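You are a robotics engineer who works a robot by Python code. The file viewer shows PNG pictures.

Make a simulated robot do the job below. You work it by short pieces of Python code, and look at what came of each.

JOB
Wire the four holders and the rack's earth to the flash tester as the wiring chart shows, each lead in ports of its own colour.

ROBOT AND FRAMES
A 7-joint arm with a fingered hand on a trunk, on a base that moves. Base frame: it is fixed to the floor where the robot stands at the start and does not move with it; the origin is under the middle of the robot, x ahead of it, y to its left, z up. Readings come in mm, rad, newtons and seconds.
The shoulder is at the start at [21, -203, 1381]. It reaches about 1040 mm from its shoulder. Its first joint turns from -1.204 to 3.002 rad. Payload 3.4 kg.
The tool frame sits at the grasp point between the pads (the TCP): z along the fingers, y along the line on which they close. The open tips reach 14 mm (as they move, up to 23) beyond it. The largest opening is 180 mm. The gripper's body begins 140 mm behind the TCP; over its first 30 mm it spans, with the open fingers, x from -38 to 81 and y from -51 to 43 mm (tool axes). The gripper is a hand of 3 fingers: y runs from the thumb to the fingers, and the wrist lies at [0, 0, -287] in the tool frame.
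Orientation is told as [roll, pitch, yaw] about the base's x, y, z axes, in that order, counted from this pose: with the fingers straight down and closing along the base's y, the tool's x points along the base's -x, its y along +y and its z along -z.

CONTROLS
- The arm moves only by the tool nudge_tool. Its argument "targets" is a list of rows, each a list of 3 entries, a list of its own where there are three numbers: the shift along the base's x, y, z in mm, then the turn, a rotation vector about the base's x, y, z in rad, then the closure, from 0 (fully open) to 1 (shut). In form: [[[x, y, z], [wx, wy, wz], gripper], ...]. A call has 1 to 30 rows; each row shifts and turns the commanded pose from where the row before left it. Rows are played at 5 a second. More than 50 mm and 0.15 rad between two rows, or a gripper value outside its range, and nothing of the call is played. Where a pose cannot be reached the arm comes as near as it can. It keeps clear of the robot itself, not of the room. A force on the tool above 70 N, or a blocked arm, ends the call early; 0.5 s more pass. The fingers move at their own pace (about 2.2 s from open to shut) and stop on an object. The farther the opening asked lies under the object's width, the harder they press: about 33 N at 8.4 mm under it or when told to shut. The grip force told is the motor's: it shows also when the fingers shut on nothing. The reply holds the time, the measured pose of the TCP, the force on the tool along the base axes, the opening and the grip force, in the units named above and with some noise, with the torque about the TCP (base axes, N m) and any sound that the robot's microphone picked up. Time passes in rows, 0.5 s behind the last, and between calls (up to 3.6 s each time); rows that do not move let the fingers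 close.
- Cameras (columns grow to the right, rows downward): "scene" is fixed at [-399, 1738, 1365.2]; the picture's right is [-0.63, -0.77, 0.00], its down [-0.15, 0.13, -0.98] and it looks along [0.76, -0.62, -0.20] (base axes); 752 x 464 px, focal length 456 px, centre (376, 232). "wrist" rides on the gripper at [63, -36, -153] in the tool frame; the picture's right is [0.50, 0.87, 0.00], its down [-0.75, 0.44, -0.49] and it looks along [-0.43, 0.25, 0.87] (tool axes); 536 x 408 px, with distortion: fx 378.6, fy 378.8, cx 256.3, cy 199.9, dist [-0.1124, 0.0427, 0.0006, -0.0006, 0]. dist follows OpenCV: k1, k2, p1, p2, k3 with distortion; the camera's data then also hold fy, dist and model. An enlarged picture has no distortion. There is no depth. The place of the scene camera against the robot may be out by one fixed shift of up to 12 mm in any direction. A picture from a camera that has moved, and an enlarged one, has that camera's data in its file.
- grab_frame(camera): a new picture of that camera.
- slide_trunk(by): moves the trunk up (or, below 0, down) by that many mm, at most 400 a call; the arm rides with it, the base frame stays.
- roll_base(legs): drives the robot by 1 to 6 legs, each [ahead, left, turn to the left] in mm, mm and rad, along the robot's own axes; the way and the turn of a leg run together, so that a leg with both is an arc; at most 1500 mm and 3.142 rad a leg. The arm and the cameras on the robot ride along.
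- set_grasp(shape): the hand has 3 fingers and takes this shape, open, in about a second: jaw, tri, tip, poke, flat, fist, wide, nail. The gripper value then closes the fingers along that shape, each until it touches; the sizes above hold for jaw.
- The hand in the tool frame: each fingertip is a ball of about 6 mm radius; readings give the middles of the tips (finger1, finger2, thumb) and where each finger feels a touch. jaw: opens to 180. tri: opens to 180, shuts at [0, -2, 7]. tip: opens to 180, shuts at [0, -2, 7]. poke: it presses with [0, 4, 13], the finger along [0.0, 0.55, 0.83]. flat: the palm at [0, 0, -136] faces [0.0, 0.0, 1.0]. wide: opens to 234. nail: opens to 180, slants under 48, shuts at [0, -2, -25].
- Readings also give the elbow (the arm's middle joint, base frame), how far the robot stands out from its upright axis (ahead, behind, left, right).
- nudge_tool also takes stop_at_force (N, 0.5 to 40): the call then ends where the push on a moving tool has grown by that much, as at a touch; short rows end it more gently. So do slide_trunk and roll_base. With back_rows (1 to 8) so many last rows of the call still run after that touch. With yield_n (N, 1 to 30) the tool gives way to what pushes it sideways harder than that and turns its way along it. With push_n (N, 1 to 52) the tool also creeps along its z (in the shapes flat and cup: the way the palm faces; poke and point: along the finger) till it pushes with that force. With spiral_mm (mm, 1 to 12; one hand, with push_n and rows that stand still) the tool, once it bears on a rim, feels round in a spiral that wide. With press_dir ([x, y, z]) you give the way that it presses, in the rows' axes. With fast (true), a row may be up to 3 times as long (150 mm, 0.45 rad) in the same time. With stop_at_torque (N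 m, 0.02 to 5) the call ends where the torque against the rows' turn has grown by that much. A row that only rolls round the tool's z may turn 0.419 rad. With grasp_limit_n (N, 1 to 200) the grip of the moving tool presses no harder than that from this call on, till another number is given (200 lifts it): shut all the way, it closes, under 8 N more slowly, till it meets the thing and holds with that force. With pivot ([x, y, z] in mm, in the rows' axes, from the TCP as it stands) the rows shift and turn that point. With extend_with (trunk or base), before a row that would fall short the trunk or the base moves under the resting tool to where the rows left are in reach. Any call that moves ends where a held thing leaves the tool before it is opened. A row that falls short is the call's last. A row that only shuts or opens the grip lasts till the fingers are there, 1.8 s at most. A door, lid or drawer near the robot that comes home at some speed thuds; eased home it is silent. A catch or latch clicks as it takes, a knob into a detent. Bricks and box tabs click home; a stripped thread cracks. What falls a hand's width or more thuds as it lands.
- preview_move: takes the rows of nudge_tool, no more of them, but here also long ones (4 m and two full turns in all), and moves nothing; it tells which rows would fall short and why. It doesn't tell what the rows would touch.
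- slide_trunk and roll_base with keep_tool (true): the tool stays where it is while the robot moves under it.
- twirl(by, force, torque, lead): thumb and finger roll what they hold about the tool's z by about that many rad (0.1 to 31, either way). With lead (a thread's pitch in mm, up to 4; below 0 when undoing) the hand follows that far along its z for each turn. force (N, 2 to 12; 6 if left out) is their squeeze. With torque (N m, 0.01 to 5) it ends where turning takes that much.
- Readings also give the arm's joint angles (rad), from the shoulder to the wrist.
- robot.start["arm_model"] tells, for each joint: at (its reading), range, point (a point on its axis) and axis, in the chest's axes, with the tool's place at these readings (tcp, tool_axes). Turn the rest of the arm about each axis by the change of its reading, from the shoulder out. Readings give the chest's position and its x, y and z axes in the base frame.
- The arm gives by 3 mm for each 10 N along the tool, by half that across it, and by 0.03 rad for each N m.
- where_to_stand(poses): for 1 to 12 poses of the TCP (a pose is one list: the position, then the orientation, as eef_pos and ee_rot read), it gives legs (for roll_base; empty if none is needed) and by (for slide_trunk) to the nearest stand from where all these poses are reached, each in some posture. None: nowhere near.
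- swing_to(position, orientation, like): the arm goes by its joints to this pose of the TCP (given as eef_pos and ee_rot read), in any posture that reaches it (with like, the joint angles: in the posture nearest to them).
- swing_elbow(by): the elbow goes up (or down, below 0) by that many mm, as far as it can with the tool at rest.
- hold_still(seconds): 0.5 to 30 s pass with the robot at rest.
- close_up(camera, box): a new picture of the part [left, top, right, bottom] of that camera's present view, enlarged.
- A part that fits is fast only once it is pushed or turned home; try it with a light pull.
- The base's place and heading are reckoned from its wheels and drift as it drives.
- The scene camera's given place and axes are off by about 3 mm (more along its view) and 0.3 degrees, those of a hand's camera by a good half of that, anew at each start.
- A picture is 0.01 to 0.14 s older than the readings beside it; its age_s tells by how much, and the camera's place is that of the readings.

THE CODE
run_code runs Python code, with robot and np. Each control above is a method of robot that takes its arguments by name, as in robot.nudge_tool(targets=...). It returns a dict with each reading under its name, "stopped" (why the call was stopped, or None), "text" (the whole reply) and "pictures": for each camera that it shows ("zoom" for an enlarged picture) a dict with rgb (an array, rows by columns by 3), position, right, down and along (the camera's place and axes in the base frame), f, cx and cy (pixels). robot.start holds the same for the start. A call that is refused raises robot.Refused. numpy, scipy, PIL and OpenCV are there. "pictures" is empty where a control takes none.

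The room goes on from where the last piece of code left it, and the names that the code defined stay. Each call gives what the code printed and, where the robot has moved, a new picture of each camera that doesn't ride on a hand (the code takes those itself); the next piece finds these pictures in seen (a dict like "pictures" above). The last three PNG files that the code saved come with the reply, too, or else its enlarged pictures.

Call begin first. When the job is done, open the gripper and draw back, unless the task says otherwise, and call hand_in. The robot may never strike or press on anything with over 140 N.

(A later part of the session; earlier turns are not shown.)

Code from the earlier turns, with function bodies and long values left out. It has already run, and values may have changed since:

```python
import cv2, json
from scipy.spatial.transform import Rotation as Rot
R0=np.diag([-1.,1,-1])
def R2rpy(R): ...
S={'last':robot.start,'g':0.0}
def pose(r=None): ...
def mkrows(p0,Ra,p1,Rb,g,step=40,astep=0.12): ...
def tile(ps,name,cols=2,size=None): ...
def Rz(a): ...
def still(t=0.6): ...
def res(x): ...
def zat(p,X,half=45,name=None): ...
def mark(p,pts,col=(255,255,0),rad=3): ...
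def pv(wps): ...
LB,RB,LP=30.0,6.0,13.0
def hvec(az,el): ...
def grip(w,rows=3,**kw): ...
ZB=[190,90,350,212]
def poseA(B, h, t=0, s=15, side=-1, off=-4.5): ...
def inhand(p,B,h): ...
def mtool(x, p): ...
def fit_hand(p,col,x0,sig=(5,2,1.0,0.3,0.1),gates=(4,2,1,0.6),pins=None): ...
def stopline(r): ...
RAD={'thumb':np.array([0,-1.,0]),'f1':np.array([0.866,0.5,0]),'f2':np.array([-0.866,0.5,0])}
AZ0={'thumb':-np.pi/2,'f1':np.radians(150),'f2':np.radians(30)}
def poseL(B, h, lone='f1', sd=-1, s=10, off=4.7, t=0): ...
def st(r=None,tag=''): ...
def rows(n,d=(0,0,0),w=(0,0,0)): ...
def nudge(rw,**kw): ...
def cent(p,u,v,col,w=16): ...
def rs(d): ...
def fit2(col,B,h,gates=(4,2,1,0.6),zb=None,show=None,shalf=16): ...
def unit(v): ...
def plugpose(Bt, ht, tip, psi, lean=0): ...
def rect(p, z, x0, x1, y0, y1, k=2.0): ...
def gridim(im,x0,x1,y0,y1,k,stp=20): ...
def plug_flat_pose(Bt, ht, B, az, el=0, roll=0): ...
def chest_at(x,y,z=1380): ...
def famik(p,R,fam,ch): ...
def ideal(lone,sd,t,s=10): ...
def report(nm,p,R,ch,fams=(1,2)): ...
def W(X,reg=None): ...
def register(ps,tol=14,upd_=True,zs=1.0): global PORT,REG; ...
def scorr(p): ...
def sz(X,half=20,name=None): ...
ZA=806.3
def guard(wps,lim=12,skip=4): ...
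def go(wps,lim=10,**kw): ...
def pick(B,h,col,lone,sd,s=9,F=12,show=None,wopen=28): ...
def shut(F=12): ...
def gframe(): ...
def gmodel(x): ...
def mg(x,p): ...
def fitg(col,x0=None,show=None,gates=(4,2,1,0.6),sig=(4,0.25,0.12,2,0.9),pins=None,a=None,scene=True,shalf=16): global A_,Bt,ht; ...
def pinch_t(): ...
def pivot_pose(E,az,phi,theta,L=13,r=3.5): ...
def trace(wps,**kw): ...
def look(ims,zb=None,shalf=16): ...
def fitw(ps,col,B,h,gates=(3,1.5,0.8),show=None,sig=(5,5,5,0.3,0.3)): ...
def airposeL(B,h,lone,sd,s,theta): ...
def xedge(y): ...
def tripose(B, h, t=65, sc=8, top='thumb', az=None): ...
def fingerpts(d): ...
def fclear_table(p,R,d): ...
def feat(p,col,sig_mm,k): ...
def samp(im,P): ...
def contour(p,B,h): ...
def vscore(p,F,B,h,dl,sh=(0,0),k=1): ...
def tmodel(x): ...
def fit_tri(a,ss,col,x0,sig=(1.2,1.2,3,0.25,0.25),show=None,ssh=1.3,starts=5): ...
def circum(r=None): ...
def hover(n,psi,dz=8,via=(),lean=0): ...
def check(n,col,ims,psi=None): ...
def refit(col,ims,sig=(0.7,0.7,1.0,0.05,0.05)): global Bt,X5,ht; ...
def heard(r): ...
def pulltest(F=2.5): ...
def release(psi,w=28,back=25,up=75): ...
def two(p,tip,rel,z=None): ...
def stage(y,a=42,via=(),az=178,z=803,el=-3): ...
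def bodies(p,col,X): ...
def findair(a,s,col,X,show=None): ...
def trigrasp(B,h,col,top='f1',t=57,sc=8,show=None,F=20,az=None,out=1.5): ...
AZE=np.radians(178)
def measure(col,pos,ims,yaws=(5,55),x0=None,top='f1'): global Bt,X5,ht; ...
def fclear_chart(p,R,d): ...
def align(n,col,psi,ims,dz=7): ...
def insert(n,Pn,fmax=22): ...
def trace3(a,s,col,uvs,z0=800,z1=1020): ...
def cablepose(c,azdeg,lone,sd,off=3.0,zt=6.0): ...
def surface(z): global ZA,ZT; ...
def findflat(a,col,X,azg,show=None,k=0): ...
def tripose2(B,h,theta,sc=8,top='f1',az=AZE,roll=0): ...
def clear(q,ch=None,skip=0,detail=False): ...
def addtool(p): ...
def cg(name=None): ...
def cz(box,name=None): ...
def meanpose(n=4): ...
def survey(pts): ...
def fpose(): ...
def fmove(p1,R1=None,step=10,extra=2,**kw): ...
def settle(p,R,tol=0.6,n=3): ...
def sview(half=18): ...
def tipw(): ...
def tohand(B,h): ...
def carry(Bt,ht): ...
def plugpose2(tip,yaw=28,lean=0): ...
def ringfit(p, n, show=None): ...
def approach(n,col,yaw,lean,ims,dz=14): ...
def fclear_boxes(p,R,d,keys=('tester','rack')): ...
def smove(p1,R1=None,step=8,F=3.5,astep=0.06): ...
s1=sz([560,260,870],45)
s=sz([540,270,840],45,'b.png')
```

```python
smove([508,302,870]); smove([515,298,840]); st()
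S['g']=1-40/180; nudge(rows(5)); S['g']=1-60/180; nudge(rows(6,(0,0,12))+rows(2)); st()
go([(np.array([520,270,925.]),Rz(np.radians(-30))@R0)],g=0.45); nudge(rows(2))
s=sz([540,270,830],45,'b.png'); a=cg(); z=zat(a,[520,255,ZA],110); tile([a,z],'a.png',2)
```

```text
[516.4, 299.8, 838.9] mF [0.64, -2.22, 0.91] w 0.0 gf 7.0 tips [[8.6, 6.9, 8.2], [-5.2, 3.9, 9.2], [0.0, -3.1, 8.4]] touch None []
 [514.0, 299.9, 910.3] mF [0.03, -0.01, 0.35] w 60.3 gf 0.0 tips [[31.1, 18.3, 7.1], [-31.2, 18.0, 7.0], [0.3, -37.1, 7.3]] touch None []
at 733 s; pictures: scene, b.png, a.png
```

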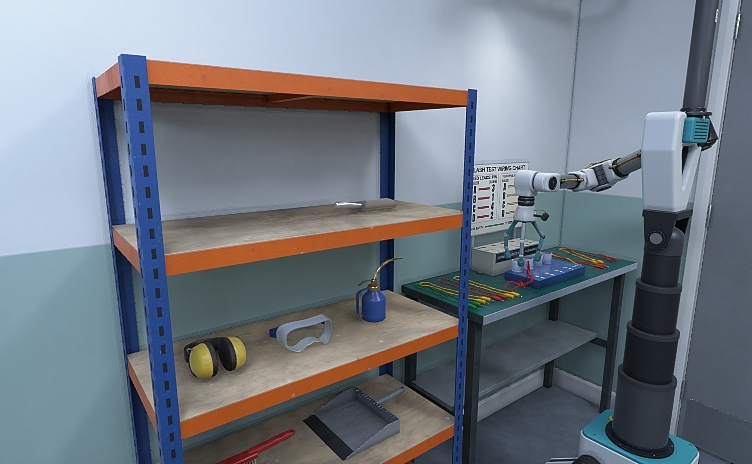

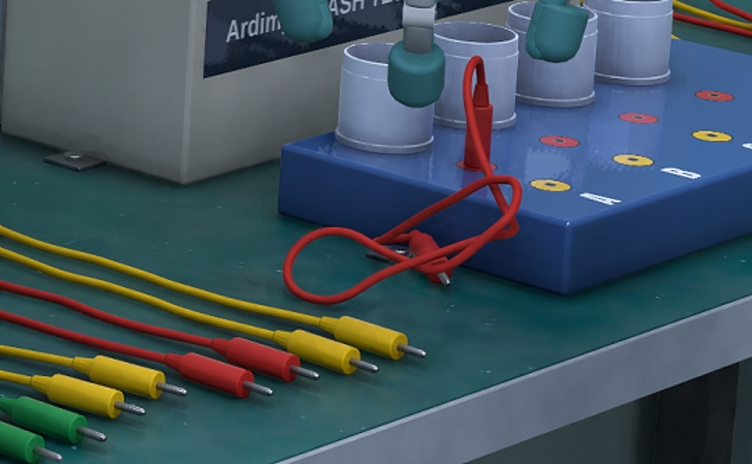

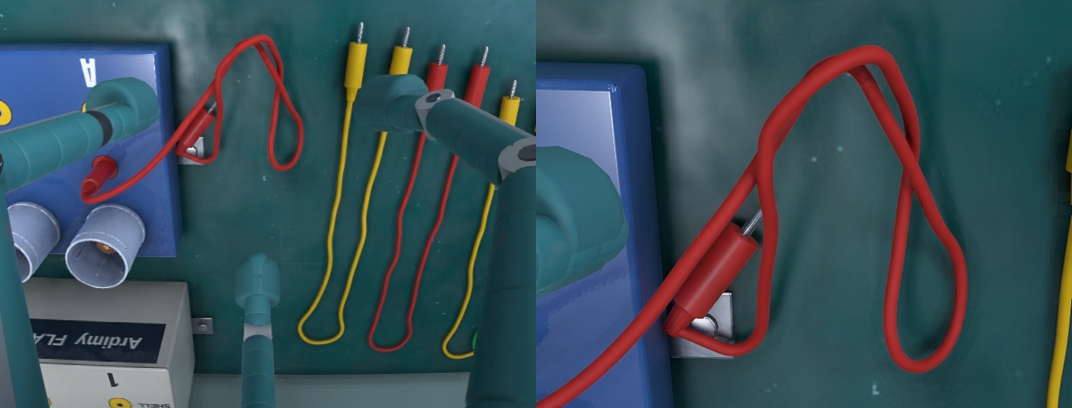

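```python
s=sz([530,240,825],22)
go([(np.array([530,250,925.]),Rz(np.radians(-100))@R0)],g=0.45); nudge(rows(2)); a=cg(); z2_=zat(a,[535,240,815],80)
_=trace3(z,s,'r',[(142,325),(175,343),(205,350),(228,325),(230,280),(233,230),(230,180),(235,135),(270,85),(330,52),(370,120),(400,215),(385,365)],798,900)
print('A strand'); _=trace3(z,s,'r',[(60,375),(120,310),(160,255),(200,195)],798,930)
tile([z2_,s],'a.png',2)
```

```text
(np.int64(141), np.int64(324)) [[559.9, 209.7, 798.8], [555.3, 212.2, 810.3], [549.1, 215.5, 825.9]]
(np.int64(175), np.int64(343)) [[564.7, 221.5, 804.2], [560.6, 223.2, 813.9]]
(np.int64(205), np.int64(348)) [[563.7, 232.3, 810.9]]
(np.int64(226), np.int64(321)) [[559.4, 238.4, 798.3], [554.3, 239.8, 811.2], [551.1, 240.7, 819.2]]
(np.int64(228), np.int64(280)) [[541.4, 241.1, 808.7], [536.9, 242.4, 821.5], [532.2, 243.8, 835.3]]
(np.int64(234), np.int64(230)) [[523.8, 244.4, 814.0], [513.8, 247.6, 848.7], [504.8, 250.5, 880.1]]
(np.int64(225), np.int64(174)) [[503.8, 244.1, 828.7], [496.8, 247.3, 860.1]]
(np.int64(238), np.int64(131)) [[490.5, 249.3, 839.7], [488.5, 250.2, 850.6], [486.1, 251.3, 864.1]]
(np.int64(276), np.int64(82)) [[477.9, 259.8, 845.7], [476.2, 260.3, 859.2]]
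(np.int64(334), np.int64(54)) [[471.5, 274.0, 847.4], [470.1, 273.8, 861.0]]
(np.int64(374), np.int64(118)) [[488.8, 284.9, 832.8], [487.7, 284.5, 839.6], [482.8, 282.6, 868.6], [480.6, 281.8, 881.7]]
(np.int64(397), np.int64(216)) [[518.0, 292.9, 821.5], [515.9, 292.2, 829.5], [513.4, 291.4, 838.4], [511.8, 290.8, 844.3]]
(np.int64(383), np.int64(366)) [[568.4, 290.5, 816.5]]
A strand
(np.int64(57), np.int64(372)) [[576.6, 179.2, 800.4], [570.7, 183.4, 813.3]]
(np.int64(118), np.int64(308)) [[552.8, 203.5, 802.3], [541.4, 210.6, 832.4], [533.2, 215.7, 853.9], [525.0, 220.8, 875.5]]
(np.int64(166), np.int64(261)) [[538.2, 220.2, 798.6], [535.3, 221.8, 807.6], [523.6, 228.1, 843.8], [514.2, 233.1, 872.8]]
(np.int64(201), np.int64(196)) [[511.0, 236.4, 823.9], [502.2, 241.0, 859.3]]
at 736 s; pictures: scene, a.png
```

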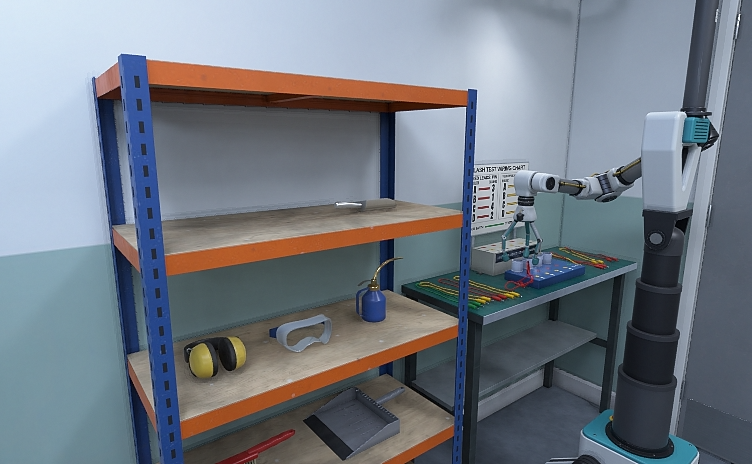

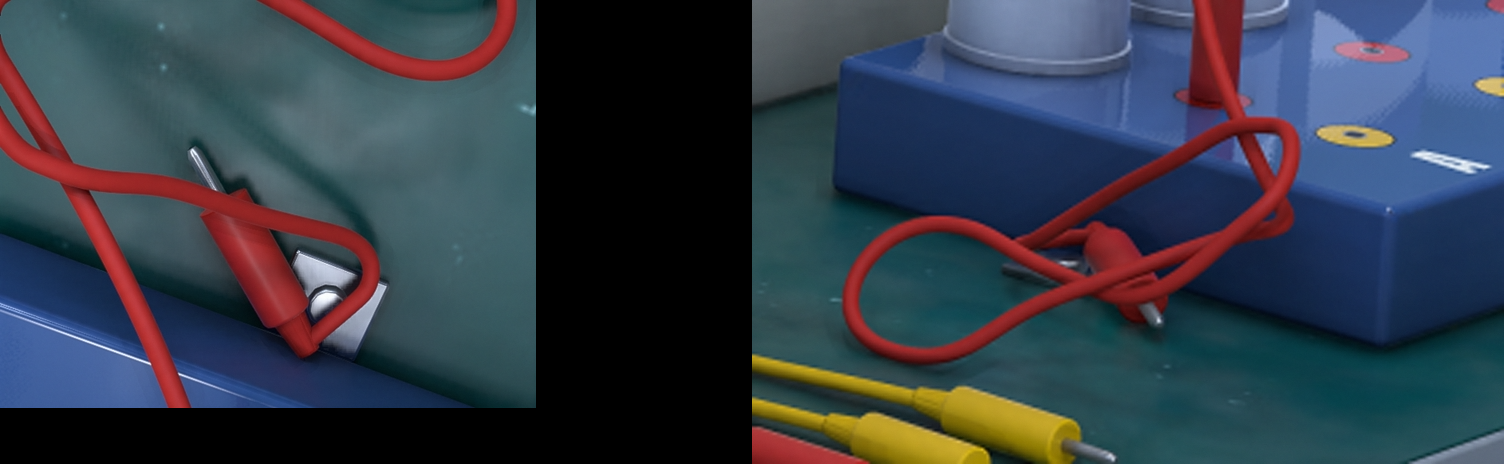

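```python
import inspect, types, time
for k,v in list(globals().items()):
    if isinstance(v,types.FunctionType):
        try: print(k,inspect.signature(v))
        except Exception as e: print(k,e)
a=robot.grab_frame(camera='wrist'); s=robot.grab_frame(camera='scene')
from PIL import Image
Image.fromarray(a['pictures']['wrist']['rgb']).resize((1072,816)).save('w.png')
Image.fromarray(s['pictures']['scene']['rgb']).resize((1504,928)).save('s.png')
print(a['text'])
```

```text
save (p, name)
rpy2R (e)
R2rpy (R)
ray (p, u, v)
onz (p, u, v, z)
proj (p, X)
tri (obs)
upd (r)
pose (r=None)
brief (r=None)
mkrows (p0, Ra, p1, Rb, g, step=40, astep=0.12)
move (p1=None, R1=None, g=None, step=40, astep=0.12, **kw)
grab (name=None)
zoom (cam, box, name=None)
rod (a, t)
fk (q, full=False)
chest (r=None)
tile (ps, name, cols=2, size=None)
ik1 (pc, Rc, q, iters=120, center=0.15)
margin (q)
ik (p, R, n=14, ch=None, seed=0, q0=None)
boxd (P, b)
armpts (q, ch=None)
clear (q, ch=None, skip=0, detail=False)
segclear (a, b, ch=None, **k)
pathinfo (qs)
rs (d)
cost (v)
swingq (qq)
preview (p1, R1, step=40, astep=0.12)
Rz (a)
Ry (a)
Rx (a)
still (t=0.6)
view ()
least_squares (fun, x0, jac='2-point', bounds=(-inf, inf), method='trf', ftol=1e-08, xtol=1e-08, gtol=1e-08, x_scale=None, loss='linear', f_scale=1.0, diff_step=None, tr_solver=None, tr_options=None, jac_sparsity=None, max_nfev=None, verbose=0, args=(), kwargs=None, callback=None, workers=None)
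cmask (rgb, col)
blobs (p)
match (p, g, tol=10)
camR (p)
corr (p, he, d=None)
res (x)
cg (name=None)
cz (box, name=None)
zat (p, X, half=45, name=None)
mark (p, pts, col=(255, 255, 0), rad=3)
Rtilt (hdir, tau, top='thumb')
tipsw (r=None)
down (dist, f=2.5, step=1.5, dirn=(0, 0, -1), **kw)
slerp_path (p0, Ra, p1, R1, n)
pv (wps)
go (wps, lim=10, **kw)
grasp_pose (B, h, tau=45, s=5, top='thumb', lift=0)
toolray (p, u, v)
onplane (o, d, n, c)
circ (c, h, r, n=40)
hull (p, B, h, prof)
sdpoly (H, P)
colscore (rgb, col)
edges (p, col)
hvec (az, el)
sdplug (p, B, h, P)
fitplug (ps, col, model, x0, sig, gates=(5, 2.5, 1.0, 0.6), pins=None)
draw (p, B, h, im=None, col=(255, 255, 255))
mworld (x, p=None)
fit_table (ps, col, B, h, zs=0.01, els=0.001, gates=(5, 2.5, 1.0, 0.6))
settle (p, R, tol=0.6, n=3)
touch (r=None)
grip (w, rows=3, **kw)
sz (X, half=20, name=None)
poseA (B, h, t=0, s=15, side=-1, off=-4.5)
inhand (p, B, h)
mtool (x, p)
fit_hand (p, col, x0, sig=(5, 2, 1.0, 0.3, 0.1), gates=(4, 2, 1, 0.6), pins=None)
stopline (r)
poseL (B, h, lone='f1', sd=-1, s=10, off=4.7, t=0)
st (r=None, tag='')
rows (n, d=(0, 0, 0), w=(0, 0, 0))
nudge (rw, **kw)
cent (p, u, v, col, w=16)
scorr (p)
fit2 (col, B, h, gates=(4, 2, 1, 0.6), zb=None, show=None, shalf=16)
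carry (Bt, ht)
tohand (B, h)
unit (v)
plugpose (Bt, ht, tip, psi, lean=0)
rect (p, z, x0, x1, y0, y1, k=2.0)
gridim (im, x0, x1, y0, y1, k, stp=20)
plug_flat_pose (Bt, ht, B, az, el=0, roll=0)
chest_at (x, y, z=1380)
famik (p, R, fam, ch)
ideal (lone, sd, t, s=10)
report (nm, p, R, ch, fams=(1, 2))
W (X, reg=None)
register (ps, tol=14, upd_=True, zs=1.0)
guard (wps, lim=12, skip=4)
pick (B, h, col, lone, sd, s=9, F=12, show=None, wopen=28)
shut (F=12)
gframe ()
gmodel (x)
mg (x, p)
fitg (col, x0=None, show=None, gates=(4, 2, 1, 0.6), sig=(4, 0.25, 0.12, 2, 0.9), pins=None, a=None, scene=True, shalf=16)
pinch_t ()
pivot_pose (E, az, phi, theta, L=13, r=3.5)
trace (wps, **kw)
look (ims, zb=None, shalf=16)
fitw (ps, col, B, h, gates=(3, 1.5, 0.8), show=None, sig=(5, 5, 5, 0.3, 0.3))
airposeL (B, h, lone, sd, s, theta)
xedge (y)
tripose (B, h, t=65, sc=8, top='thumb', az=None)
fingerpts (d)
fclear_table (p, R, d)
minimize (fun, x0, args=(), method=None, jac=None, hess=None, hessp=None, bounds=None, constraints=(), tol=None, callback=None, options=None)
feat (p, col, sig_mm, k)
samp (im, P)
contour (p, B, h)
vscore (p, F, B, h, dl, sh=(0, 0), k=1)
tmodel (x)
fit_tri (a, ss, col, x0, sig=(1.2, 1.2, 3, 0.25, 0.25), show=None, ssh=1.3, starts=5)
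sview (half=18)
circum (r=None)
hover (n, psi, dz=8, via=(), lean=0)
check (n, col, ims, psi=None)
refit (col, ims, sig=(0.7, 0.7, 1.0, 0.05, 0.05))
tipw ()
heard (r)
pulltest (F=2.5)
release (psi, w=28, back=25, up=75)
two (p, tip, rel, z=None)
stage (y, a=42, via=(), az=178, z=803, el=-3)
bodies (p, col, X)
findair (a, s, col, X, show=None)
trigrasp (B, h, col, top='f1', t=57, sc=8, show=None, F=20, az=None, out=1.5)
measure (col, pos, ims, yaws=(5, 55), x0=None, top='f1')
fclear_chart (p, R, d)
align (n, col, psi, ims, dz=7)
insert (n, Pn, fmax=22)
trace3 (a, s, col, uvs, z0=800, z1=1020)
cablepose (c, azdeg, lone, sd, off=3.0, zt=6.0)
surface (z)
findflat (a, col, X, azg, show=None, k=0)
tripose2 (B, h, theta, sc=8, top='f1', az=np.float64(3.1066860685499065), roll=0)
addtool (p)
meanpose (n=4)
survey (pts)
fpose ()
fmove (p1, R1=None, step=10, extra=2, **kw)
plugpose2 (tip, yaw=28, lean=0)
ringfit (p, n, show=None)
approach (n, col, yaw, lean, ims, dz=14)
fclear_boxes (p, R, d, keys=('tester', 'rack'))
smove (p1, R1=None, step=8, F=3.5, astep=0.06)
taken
at 736 s; pictures: w.png, s.png
```

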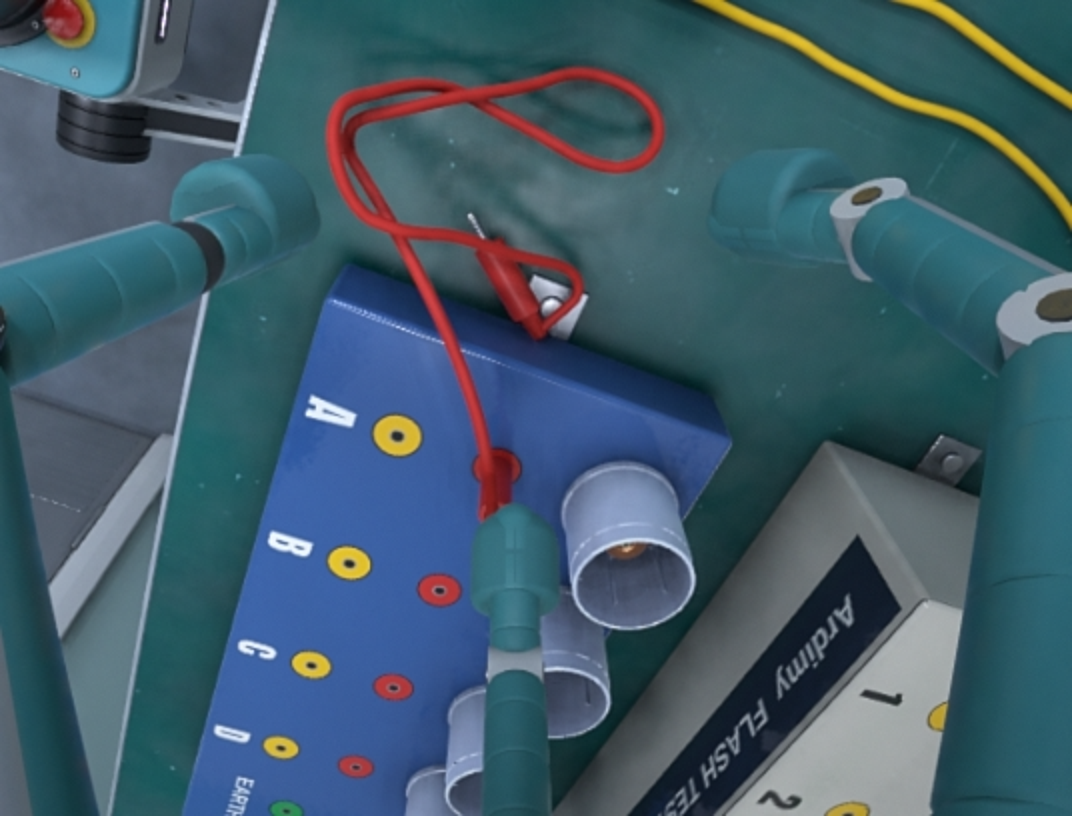

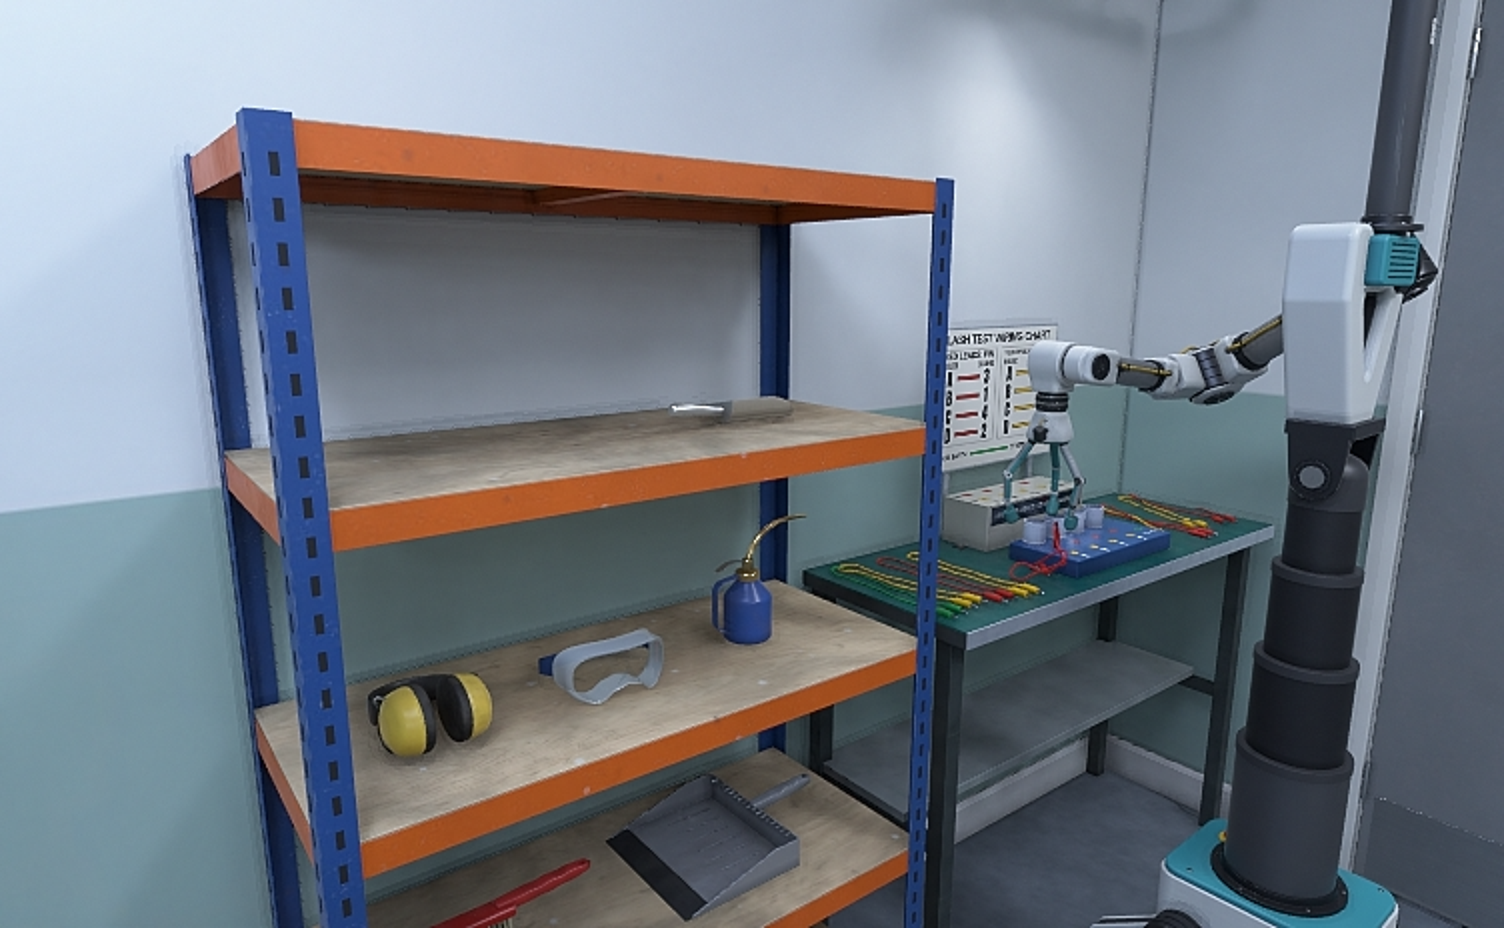

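```python
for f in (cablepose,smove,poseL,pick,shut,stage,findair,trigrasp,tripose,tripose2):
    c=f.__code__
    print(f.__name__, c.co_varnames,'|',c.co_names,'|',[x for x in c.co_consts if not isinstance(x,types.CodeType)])
print(RAD,AZ0,AZE,LB,RB,LP)
z=cz([150,20,350,180]); s=sz([520,260,840],22)
print(z.keys(), z['rgb'].shape, s['rgb'].shape)
Image.fromarray(z['rgb']).save('w.png'); Image.fromarray(s['rgb']).save('s.png')
```

```text
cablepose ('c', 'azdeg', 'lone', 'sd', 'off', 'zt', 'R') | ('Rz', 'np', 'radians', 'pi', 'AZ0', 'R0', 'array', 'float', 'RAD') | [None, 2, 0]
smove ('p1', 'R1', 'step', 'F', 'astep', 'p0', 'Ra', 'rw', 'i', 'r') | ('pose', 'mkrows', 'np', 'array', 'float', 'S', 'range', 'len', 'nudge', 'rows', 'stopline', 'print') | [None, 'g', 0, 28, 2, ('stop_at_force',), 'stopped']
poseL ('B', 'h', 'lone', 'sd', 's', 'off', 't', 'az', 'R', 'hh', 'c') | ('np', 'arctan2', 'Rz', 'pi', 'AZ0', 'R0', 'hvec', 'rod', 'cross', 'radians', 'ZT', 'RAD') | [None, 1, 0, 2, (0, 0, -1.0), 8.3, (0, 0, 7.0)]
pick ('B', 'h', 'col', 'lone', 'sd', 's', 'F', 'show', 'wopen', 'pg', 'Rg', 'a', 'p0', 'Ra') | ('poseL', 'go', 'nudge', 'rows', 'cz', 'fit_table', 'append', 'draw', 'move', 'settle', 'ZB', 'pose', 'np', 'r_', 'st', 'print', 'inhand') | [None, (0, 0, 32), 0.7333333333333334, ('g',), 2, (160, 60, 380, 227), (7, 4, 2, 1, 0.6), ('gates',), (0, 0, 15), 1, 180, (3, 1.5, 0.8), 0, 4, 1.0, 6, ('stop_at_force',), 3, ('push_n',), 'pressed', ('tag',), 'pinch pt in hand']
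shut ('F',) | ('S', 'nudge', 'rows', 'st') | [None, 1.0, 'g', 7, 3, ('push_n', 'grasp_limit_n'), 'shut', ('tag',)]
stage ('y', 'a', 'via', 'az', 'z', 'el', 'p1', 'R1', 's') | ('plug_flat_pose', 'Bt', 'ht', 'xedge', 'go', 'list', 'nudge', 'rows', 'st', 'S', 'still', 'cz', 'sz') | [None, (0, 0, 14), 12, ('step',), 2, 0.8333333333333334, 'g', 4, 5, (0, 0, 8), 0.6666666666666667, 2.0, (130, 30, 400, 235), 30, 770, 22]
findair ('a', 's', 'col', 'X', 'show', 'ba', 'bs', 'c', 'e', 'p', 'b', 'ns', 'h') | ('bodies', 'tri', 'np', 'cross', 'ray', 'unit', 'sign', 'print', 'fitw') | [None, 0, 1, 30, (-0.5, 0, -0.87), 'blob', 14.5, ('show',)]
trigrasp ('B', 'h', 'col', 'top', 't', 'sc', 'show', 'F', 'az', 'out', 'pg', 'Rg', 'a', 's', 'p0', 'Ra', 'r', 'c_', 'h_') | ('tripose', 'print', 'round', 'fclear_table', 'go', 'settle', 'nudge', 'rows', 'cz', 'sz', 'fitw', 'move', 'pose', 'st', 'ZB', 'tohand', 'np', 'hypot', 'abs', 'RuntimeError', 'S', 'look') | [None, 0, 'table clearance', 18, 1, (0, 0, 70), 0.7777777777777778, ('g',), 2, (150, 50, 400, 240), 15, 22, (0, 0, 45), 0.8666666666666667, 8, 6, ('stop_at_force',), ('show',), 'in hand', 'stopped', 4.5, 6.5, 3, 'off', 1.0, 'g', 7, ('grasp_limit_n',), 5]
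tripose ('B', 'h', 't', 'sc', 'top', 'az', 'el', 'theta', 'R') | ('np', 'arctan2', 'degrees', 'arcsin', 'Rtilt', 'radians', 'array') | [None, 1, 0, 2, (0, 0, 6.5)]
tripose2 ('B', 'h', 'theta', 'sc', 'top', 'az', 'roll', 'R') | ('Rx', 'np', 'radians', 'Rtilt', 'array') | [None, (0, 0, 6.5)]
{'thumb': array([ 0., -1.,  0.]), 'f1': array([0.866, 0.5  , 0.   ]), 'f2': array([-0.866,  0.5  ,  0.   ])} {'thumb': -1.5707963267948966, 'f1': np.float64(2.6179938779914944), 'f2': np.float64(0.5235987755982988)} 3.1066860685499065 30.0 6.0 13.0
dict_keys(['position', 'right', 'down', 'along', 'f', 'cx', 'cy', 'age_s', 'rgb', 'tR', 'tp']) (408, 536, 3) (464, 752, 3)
at 736 s; pictures: w.png, s.png
```

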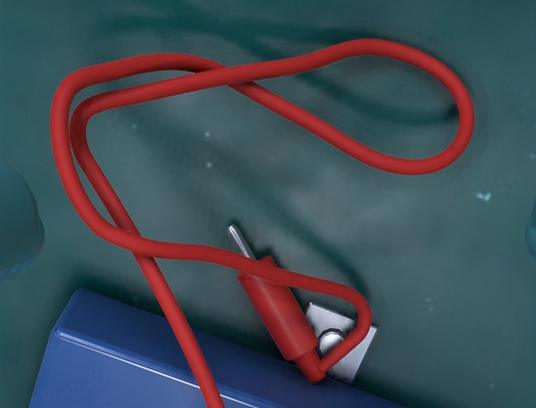

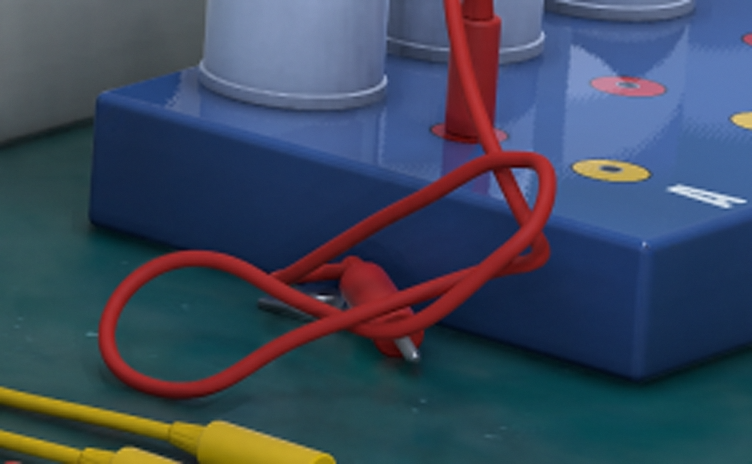

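```python
c=np.array([542,242.2,826.6])
pg,Rg=cablepose(c,172,'f1',-1,off=4.0,zt=4.5)
print(pg,np.degrees(R2rpy(Rg)),fclear_boxes(pg,Rg,12))
go([(pg+[0,0,75],Rg)],g=1-24/180)
nudge(rows(3))
ims=[]
smove(pg+[0,0,22],Rg)
a=cz(ZB); ims.append(mark(a,[c]))
s=sz(c,22); ims.append(mark(s,[c]))
st()
print(type(ims[0]))
tile(ims,'w.png',cols=2)
```

```text
[541.443 238.239 831.1  ] [  0.   0. -68.] {'tester': 101.1, 'rack': 4.9, 'holders': 26.9}
 [541.7, 239.8, 852.2] mF [-0.03, 0.44, 0.19] w 23.8 gf 0.0 tips [[16.4, 9.3, 6.6], [-16.2, 9.6, 6.7], [0.6, -18.1, 6.7]] touch None []
<class 'numpy.ndarray'>
at 741 s; pictures: scene, w.png
```

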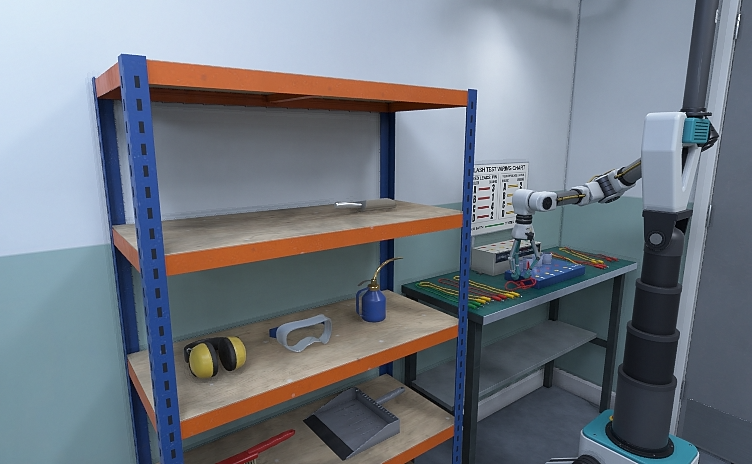

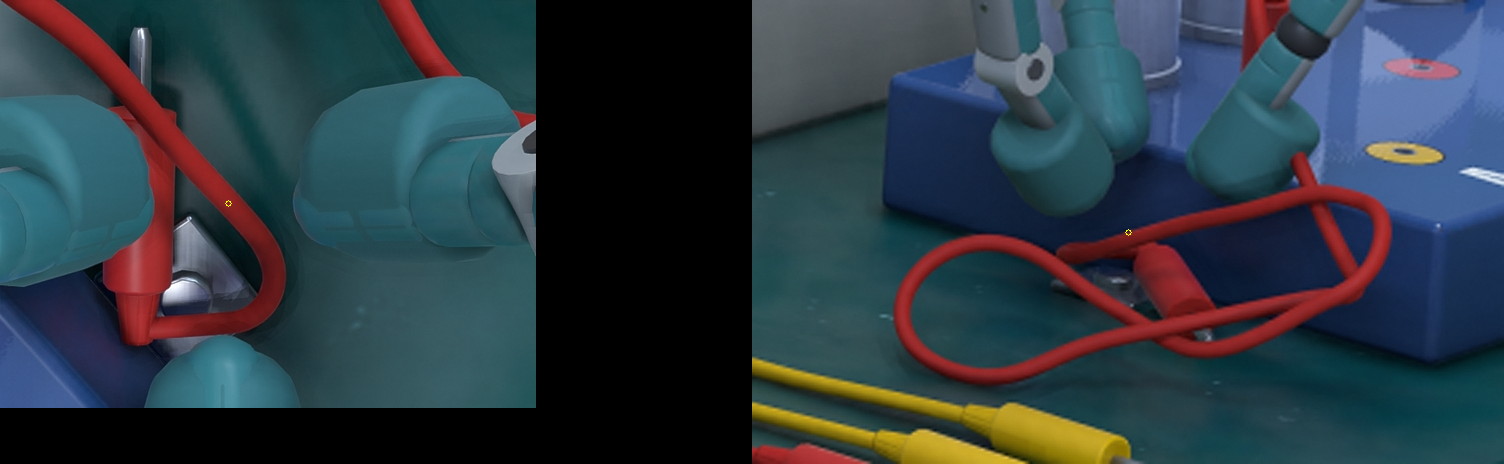

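```python
ims=[]
smove(pg+[0.5,0,-1.0],Rg,step=4)
st()
S['g']=1.0
nudge(rows(7),grasp_limit_n=7); st(tag='shut')
look(ims)
p0,Ra=pose()
smove(p0+[-6,10,35],Rg); st(tag='lift')
look(ims)
tile(ims,'w.png',cols=2)
```

```text
[540.6, 237.1, 831.3] mF [-0.11, -0.34, 0.31] w 23.8 gf 0.0 tips [[16.4, 9.3, 6.6], [-16.2, 9.6, 6.7], [0.6, -18.1, 6.7]] touch None []
shut [540.6, 237.1, 831.5] mF [-0.07, 0.29, 0.02] w 0.0 gf 7.4 tips [[3.7, 4.8, 9.6], [-3.2, 3.0, 7.9], [-1.1, -4.4, 8.0]] touch None []
lift [535.4, 247.8, 864.9] mF [-0.03, -0.2, -0.07] w 0.0 gf 6.9 tips [[3.7, 4.8, 9.6], [-4.0, 2.9, 8.4], [-1.1, -4.4, 8.0]] touch None []
at 748 s; pictures: scene, w.png
```

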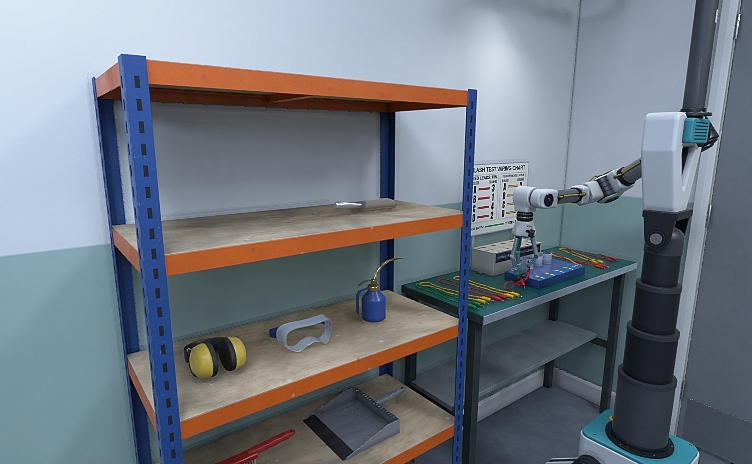

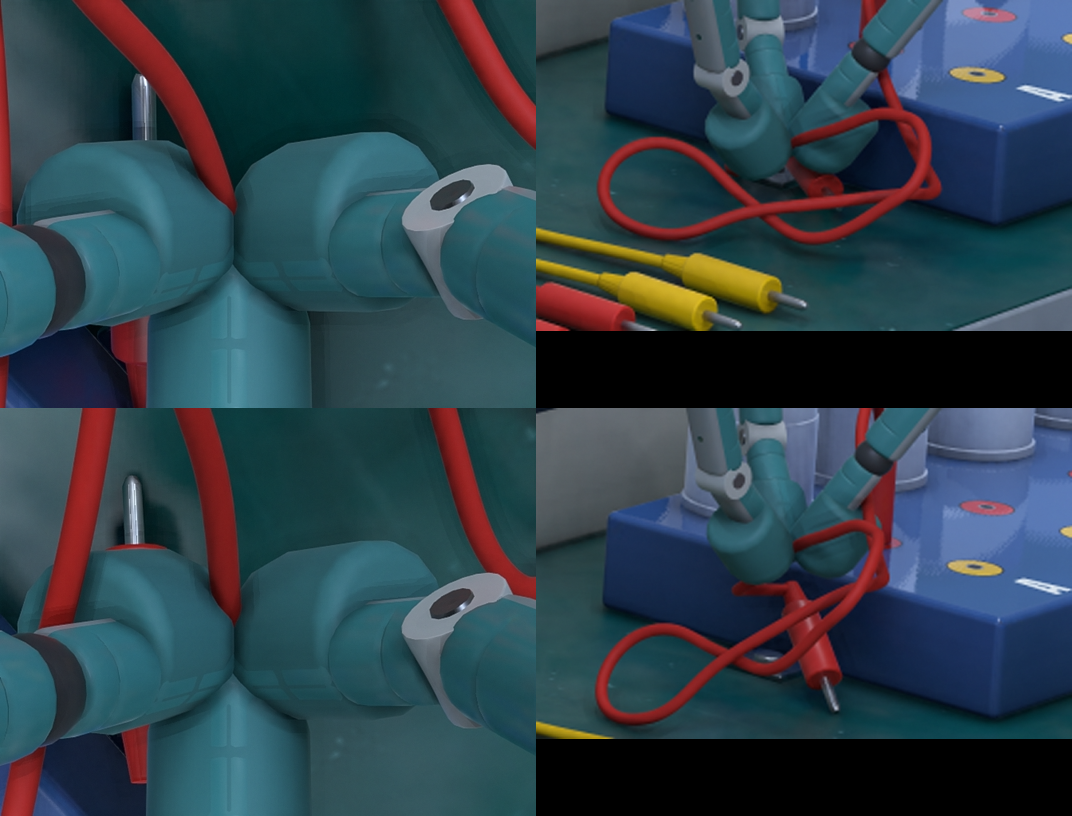

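```python
def wide(ims,X,half=35):
    a=cg(); ims.append(a['rgb']); s=sz(X,half); ims.append(cv2.resize(s['rgb'],(661,408),interpolation=cv2.INTER_AREA)); return a,s
ims=[]
p0,Ra=pose()
smove([530,250,920],Rg); st(tag='lift')
wide(ims,[520,250,880],30)
smove([525,250,965],Rg); st(tag='lift')
wide(ims,[520,250,890],30)
tile(ims,'w.png',cols=2)
```

```text
lift [527.9, 248.8, 920.1] mF [0.09, 0.21, -0.38] w 0.0 gf 6.7 tips [[3.7, 4.8, 9.6], [-4.0, 2.9, 8.4], [-1.1, -4.4, 8.0]] touch None []
lift [527.1, 250.5, 965.4] mF [0.08, 0.29, 0.24] w 0.0 gf 7.4 tips [[3.7, 4.8, 9.6], [-4.0, 2.9, 8.4], [-1.1, -4.4, 8.0]] touch None []
at 753 s; pictures: scene, w.png
```

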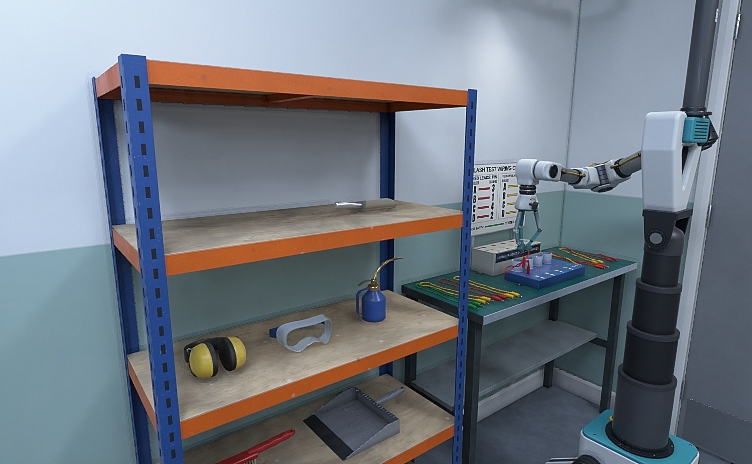

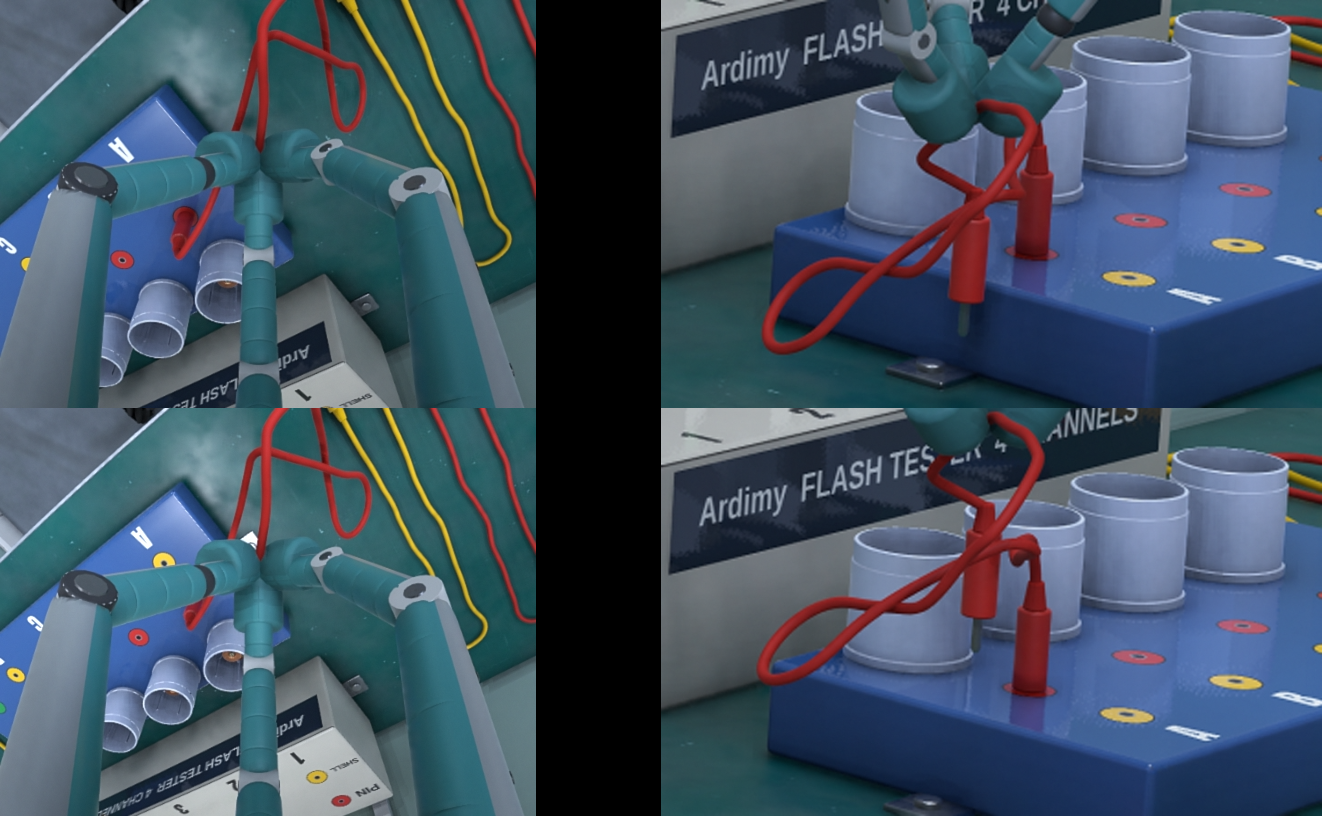

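```python
ims=[]
print(pv([(np.array([500,330,1180.]),Rg)]), guard([(np.array([500,330,1180.]),Rg)]))
smove([515,280,1060],Rg,F=2.5); st(tag='lift')
s=sz([520,250,960],45); ims.append(s['rgb'])
smove([508,305,1120],Rg,F=2.5); st(tag='lift')
s=sz([520,250,990],50); ims.append(s['rgb'])
tile(ims,'w.png',cols=2)
```

```text
every row is in reach (214.99310769351672, 'shelf', array([ 500.,  330., 1180.]))
lift [514.8, 279.4, 1059.7] mF [0.26, 0.07, -0.25] w 0.0 gf 7.7 tips [[3.7, 4.8, 9.6], [-2.1, 3.0, 8.6], [-1.1, -4.4, 8.0]] touch None []
lift [509.2, 304.4, 1121.2] mF [-0.15, 0.11, -0.29] w 0.0 gf 6.7 tips [[3.7, 4.8, 9.6], [-2.1, 3.0, 8.6], [-1.1, -4.4, 8.0]] touch None []
at 761 s; pictures: scene, w.png
```

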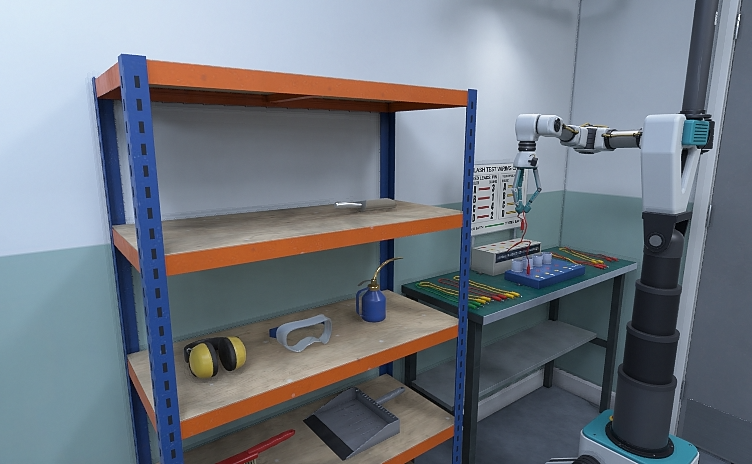

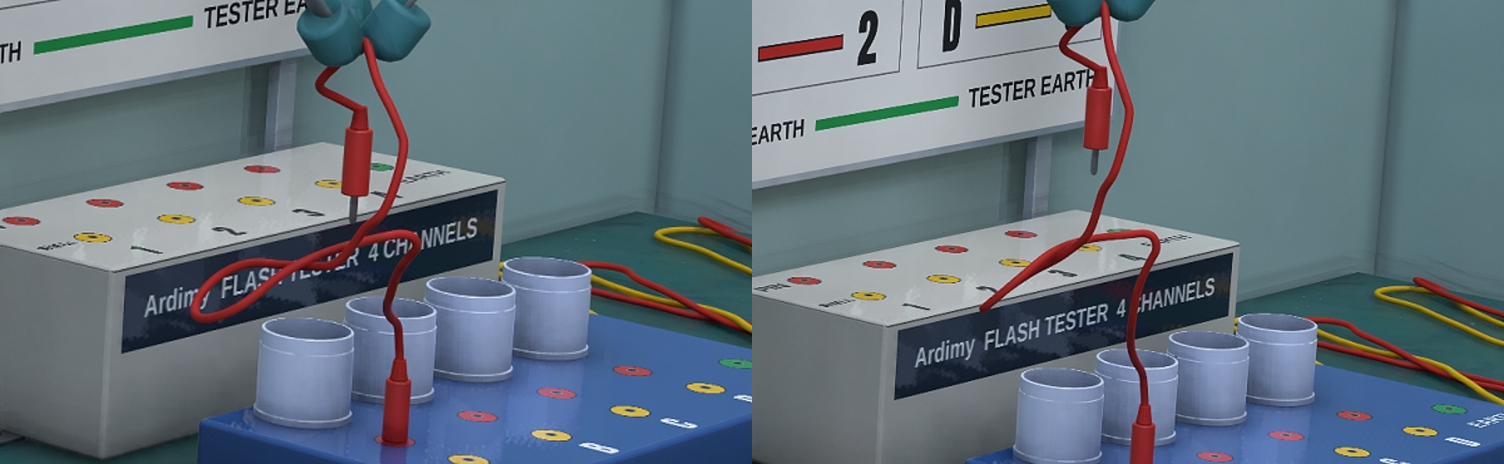

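```python
ims=[]
print(pv([(np.array([500,350,1260.]),Rg)]), guard([(np.array([500,350,1260.]),Rg)]))
smove([503,330,1185],Rg,F=2.5); st(tag='lift')
s=sz([520,250,1020],60); ims.append(s['rgb'])
smove([500,350,1250],Rg,F=2.5); st(tag='lift')
s=sz([520,250,1060],80); ims.append(s['rgb'])
tile(ims,'w.png',cols=2)
```

```text
every row is in reach (194.99162866808217, 'shelf', array([ 500.,  350., 1260.]))
lift [501.2, 331.2, 1184.8] mF [-0.01, -0.1, -0.25] w 0.0 gf 7.4 tips [[3.7, 4.8, 9.6], [-2.1, 3.0, 8.6], [-1.1, -4.4, 8.0]] touch None []
lift [502.1, 349.7, 1250.8] mF [-0.12, -0.47, -0.43] w 0.0 gf 7.1 tips [[3.7, 4.8, 9.6], [-2.1, 3.0, 8.6], [-1.1, -4.4, 8.0]] touch None []
at 768 s; pictures: scene, w.png
```

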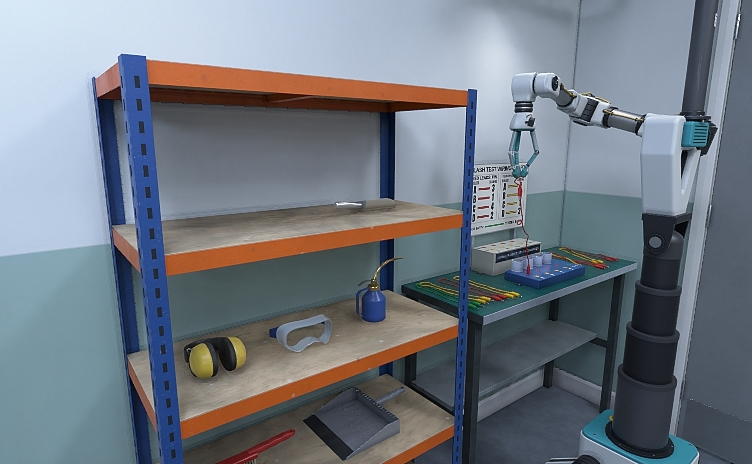

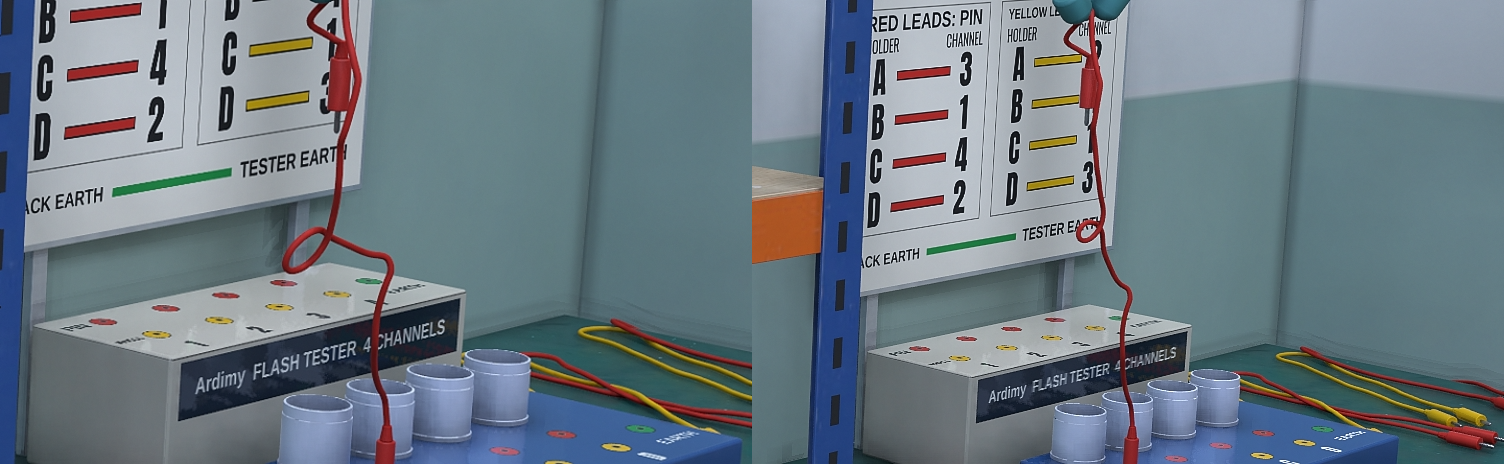

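```python
def leanR(yaw,lean,az=180):
    # hand's wrist leans toward azimuth az by lean degrees
    ax=np.cross([0,0,1.],hvec(np.radians(az),0))
    return Rot.from_rotvec(np.array(ax)*np.radians(lean)).as_matrix()@Rz(np.radians(yaw))@R0
R1=leanR(-68,22,170); print(R1[:,2], hvec(np.pi,0))
for yw in (-68,-80,-90):
    for ln in (15,22,30):
        print(yw,ln,round(fclear_chart(np.array([783,19,990.]),leanR(yw,ln,170),0),1),end=' | ')
wps=[(np.array([600,200,1200.]),Rg),(np.array([700,60,1090.]),R1)]
print(pv(wps),guard(wps))
for p_,R_ in wps: smove(p_,R_,step=12,F=3)
still(1.5); st()
ims=[]
a,s=wide(ims,[690,60,1020],40)
tile(ims,'w.png',cols=2)
```

```text
[ 0.369 -0.065 -0.927] [-1.  0.  0.]
-68 15 4.5 | -68 22 7.1 | -68 30 10.3 | -80 15 8.0 | -80 22 10.5 | -80 30 13.6 | -90 15 11.5 | -90 22 13.9 | -90 30 16.8 | every row is in reach (107.318156056269, 'chart', array([ 700.,   60., 1090.]))
 [698.4, 58.4, 1088.6] mF [-0.04, -0.02, -0.26] w 0.0 gf 7.1 tips [[4.1, 3.7, 8.7], [-2.1, 3.0, 8.6], [-1.1, -4.4, 8.0]] touch None []
at 786 s; pictures: scene, w.png
```

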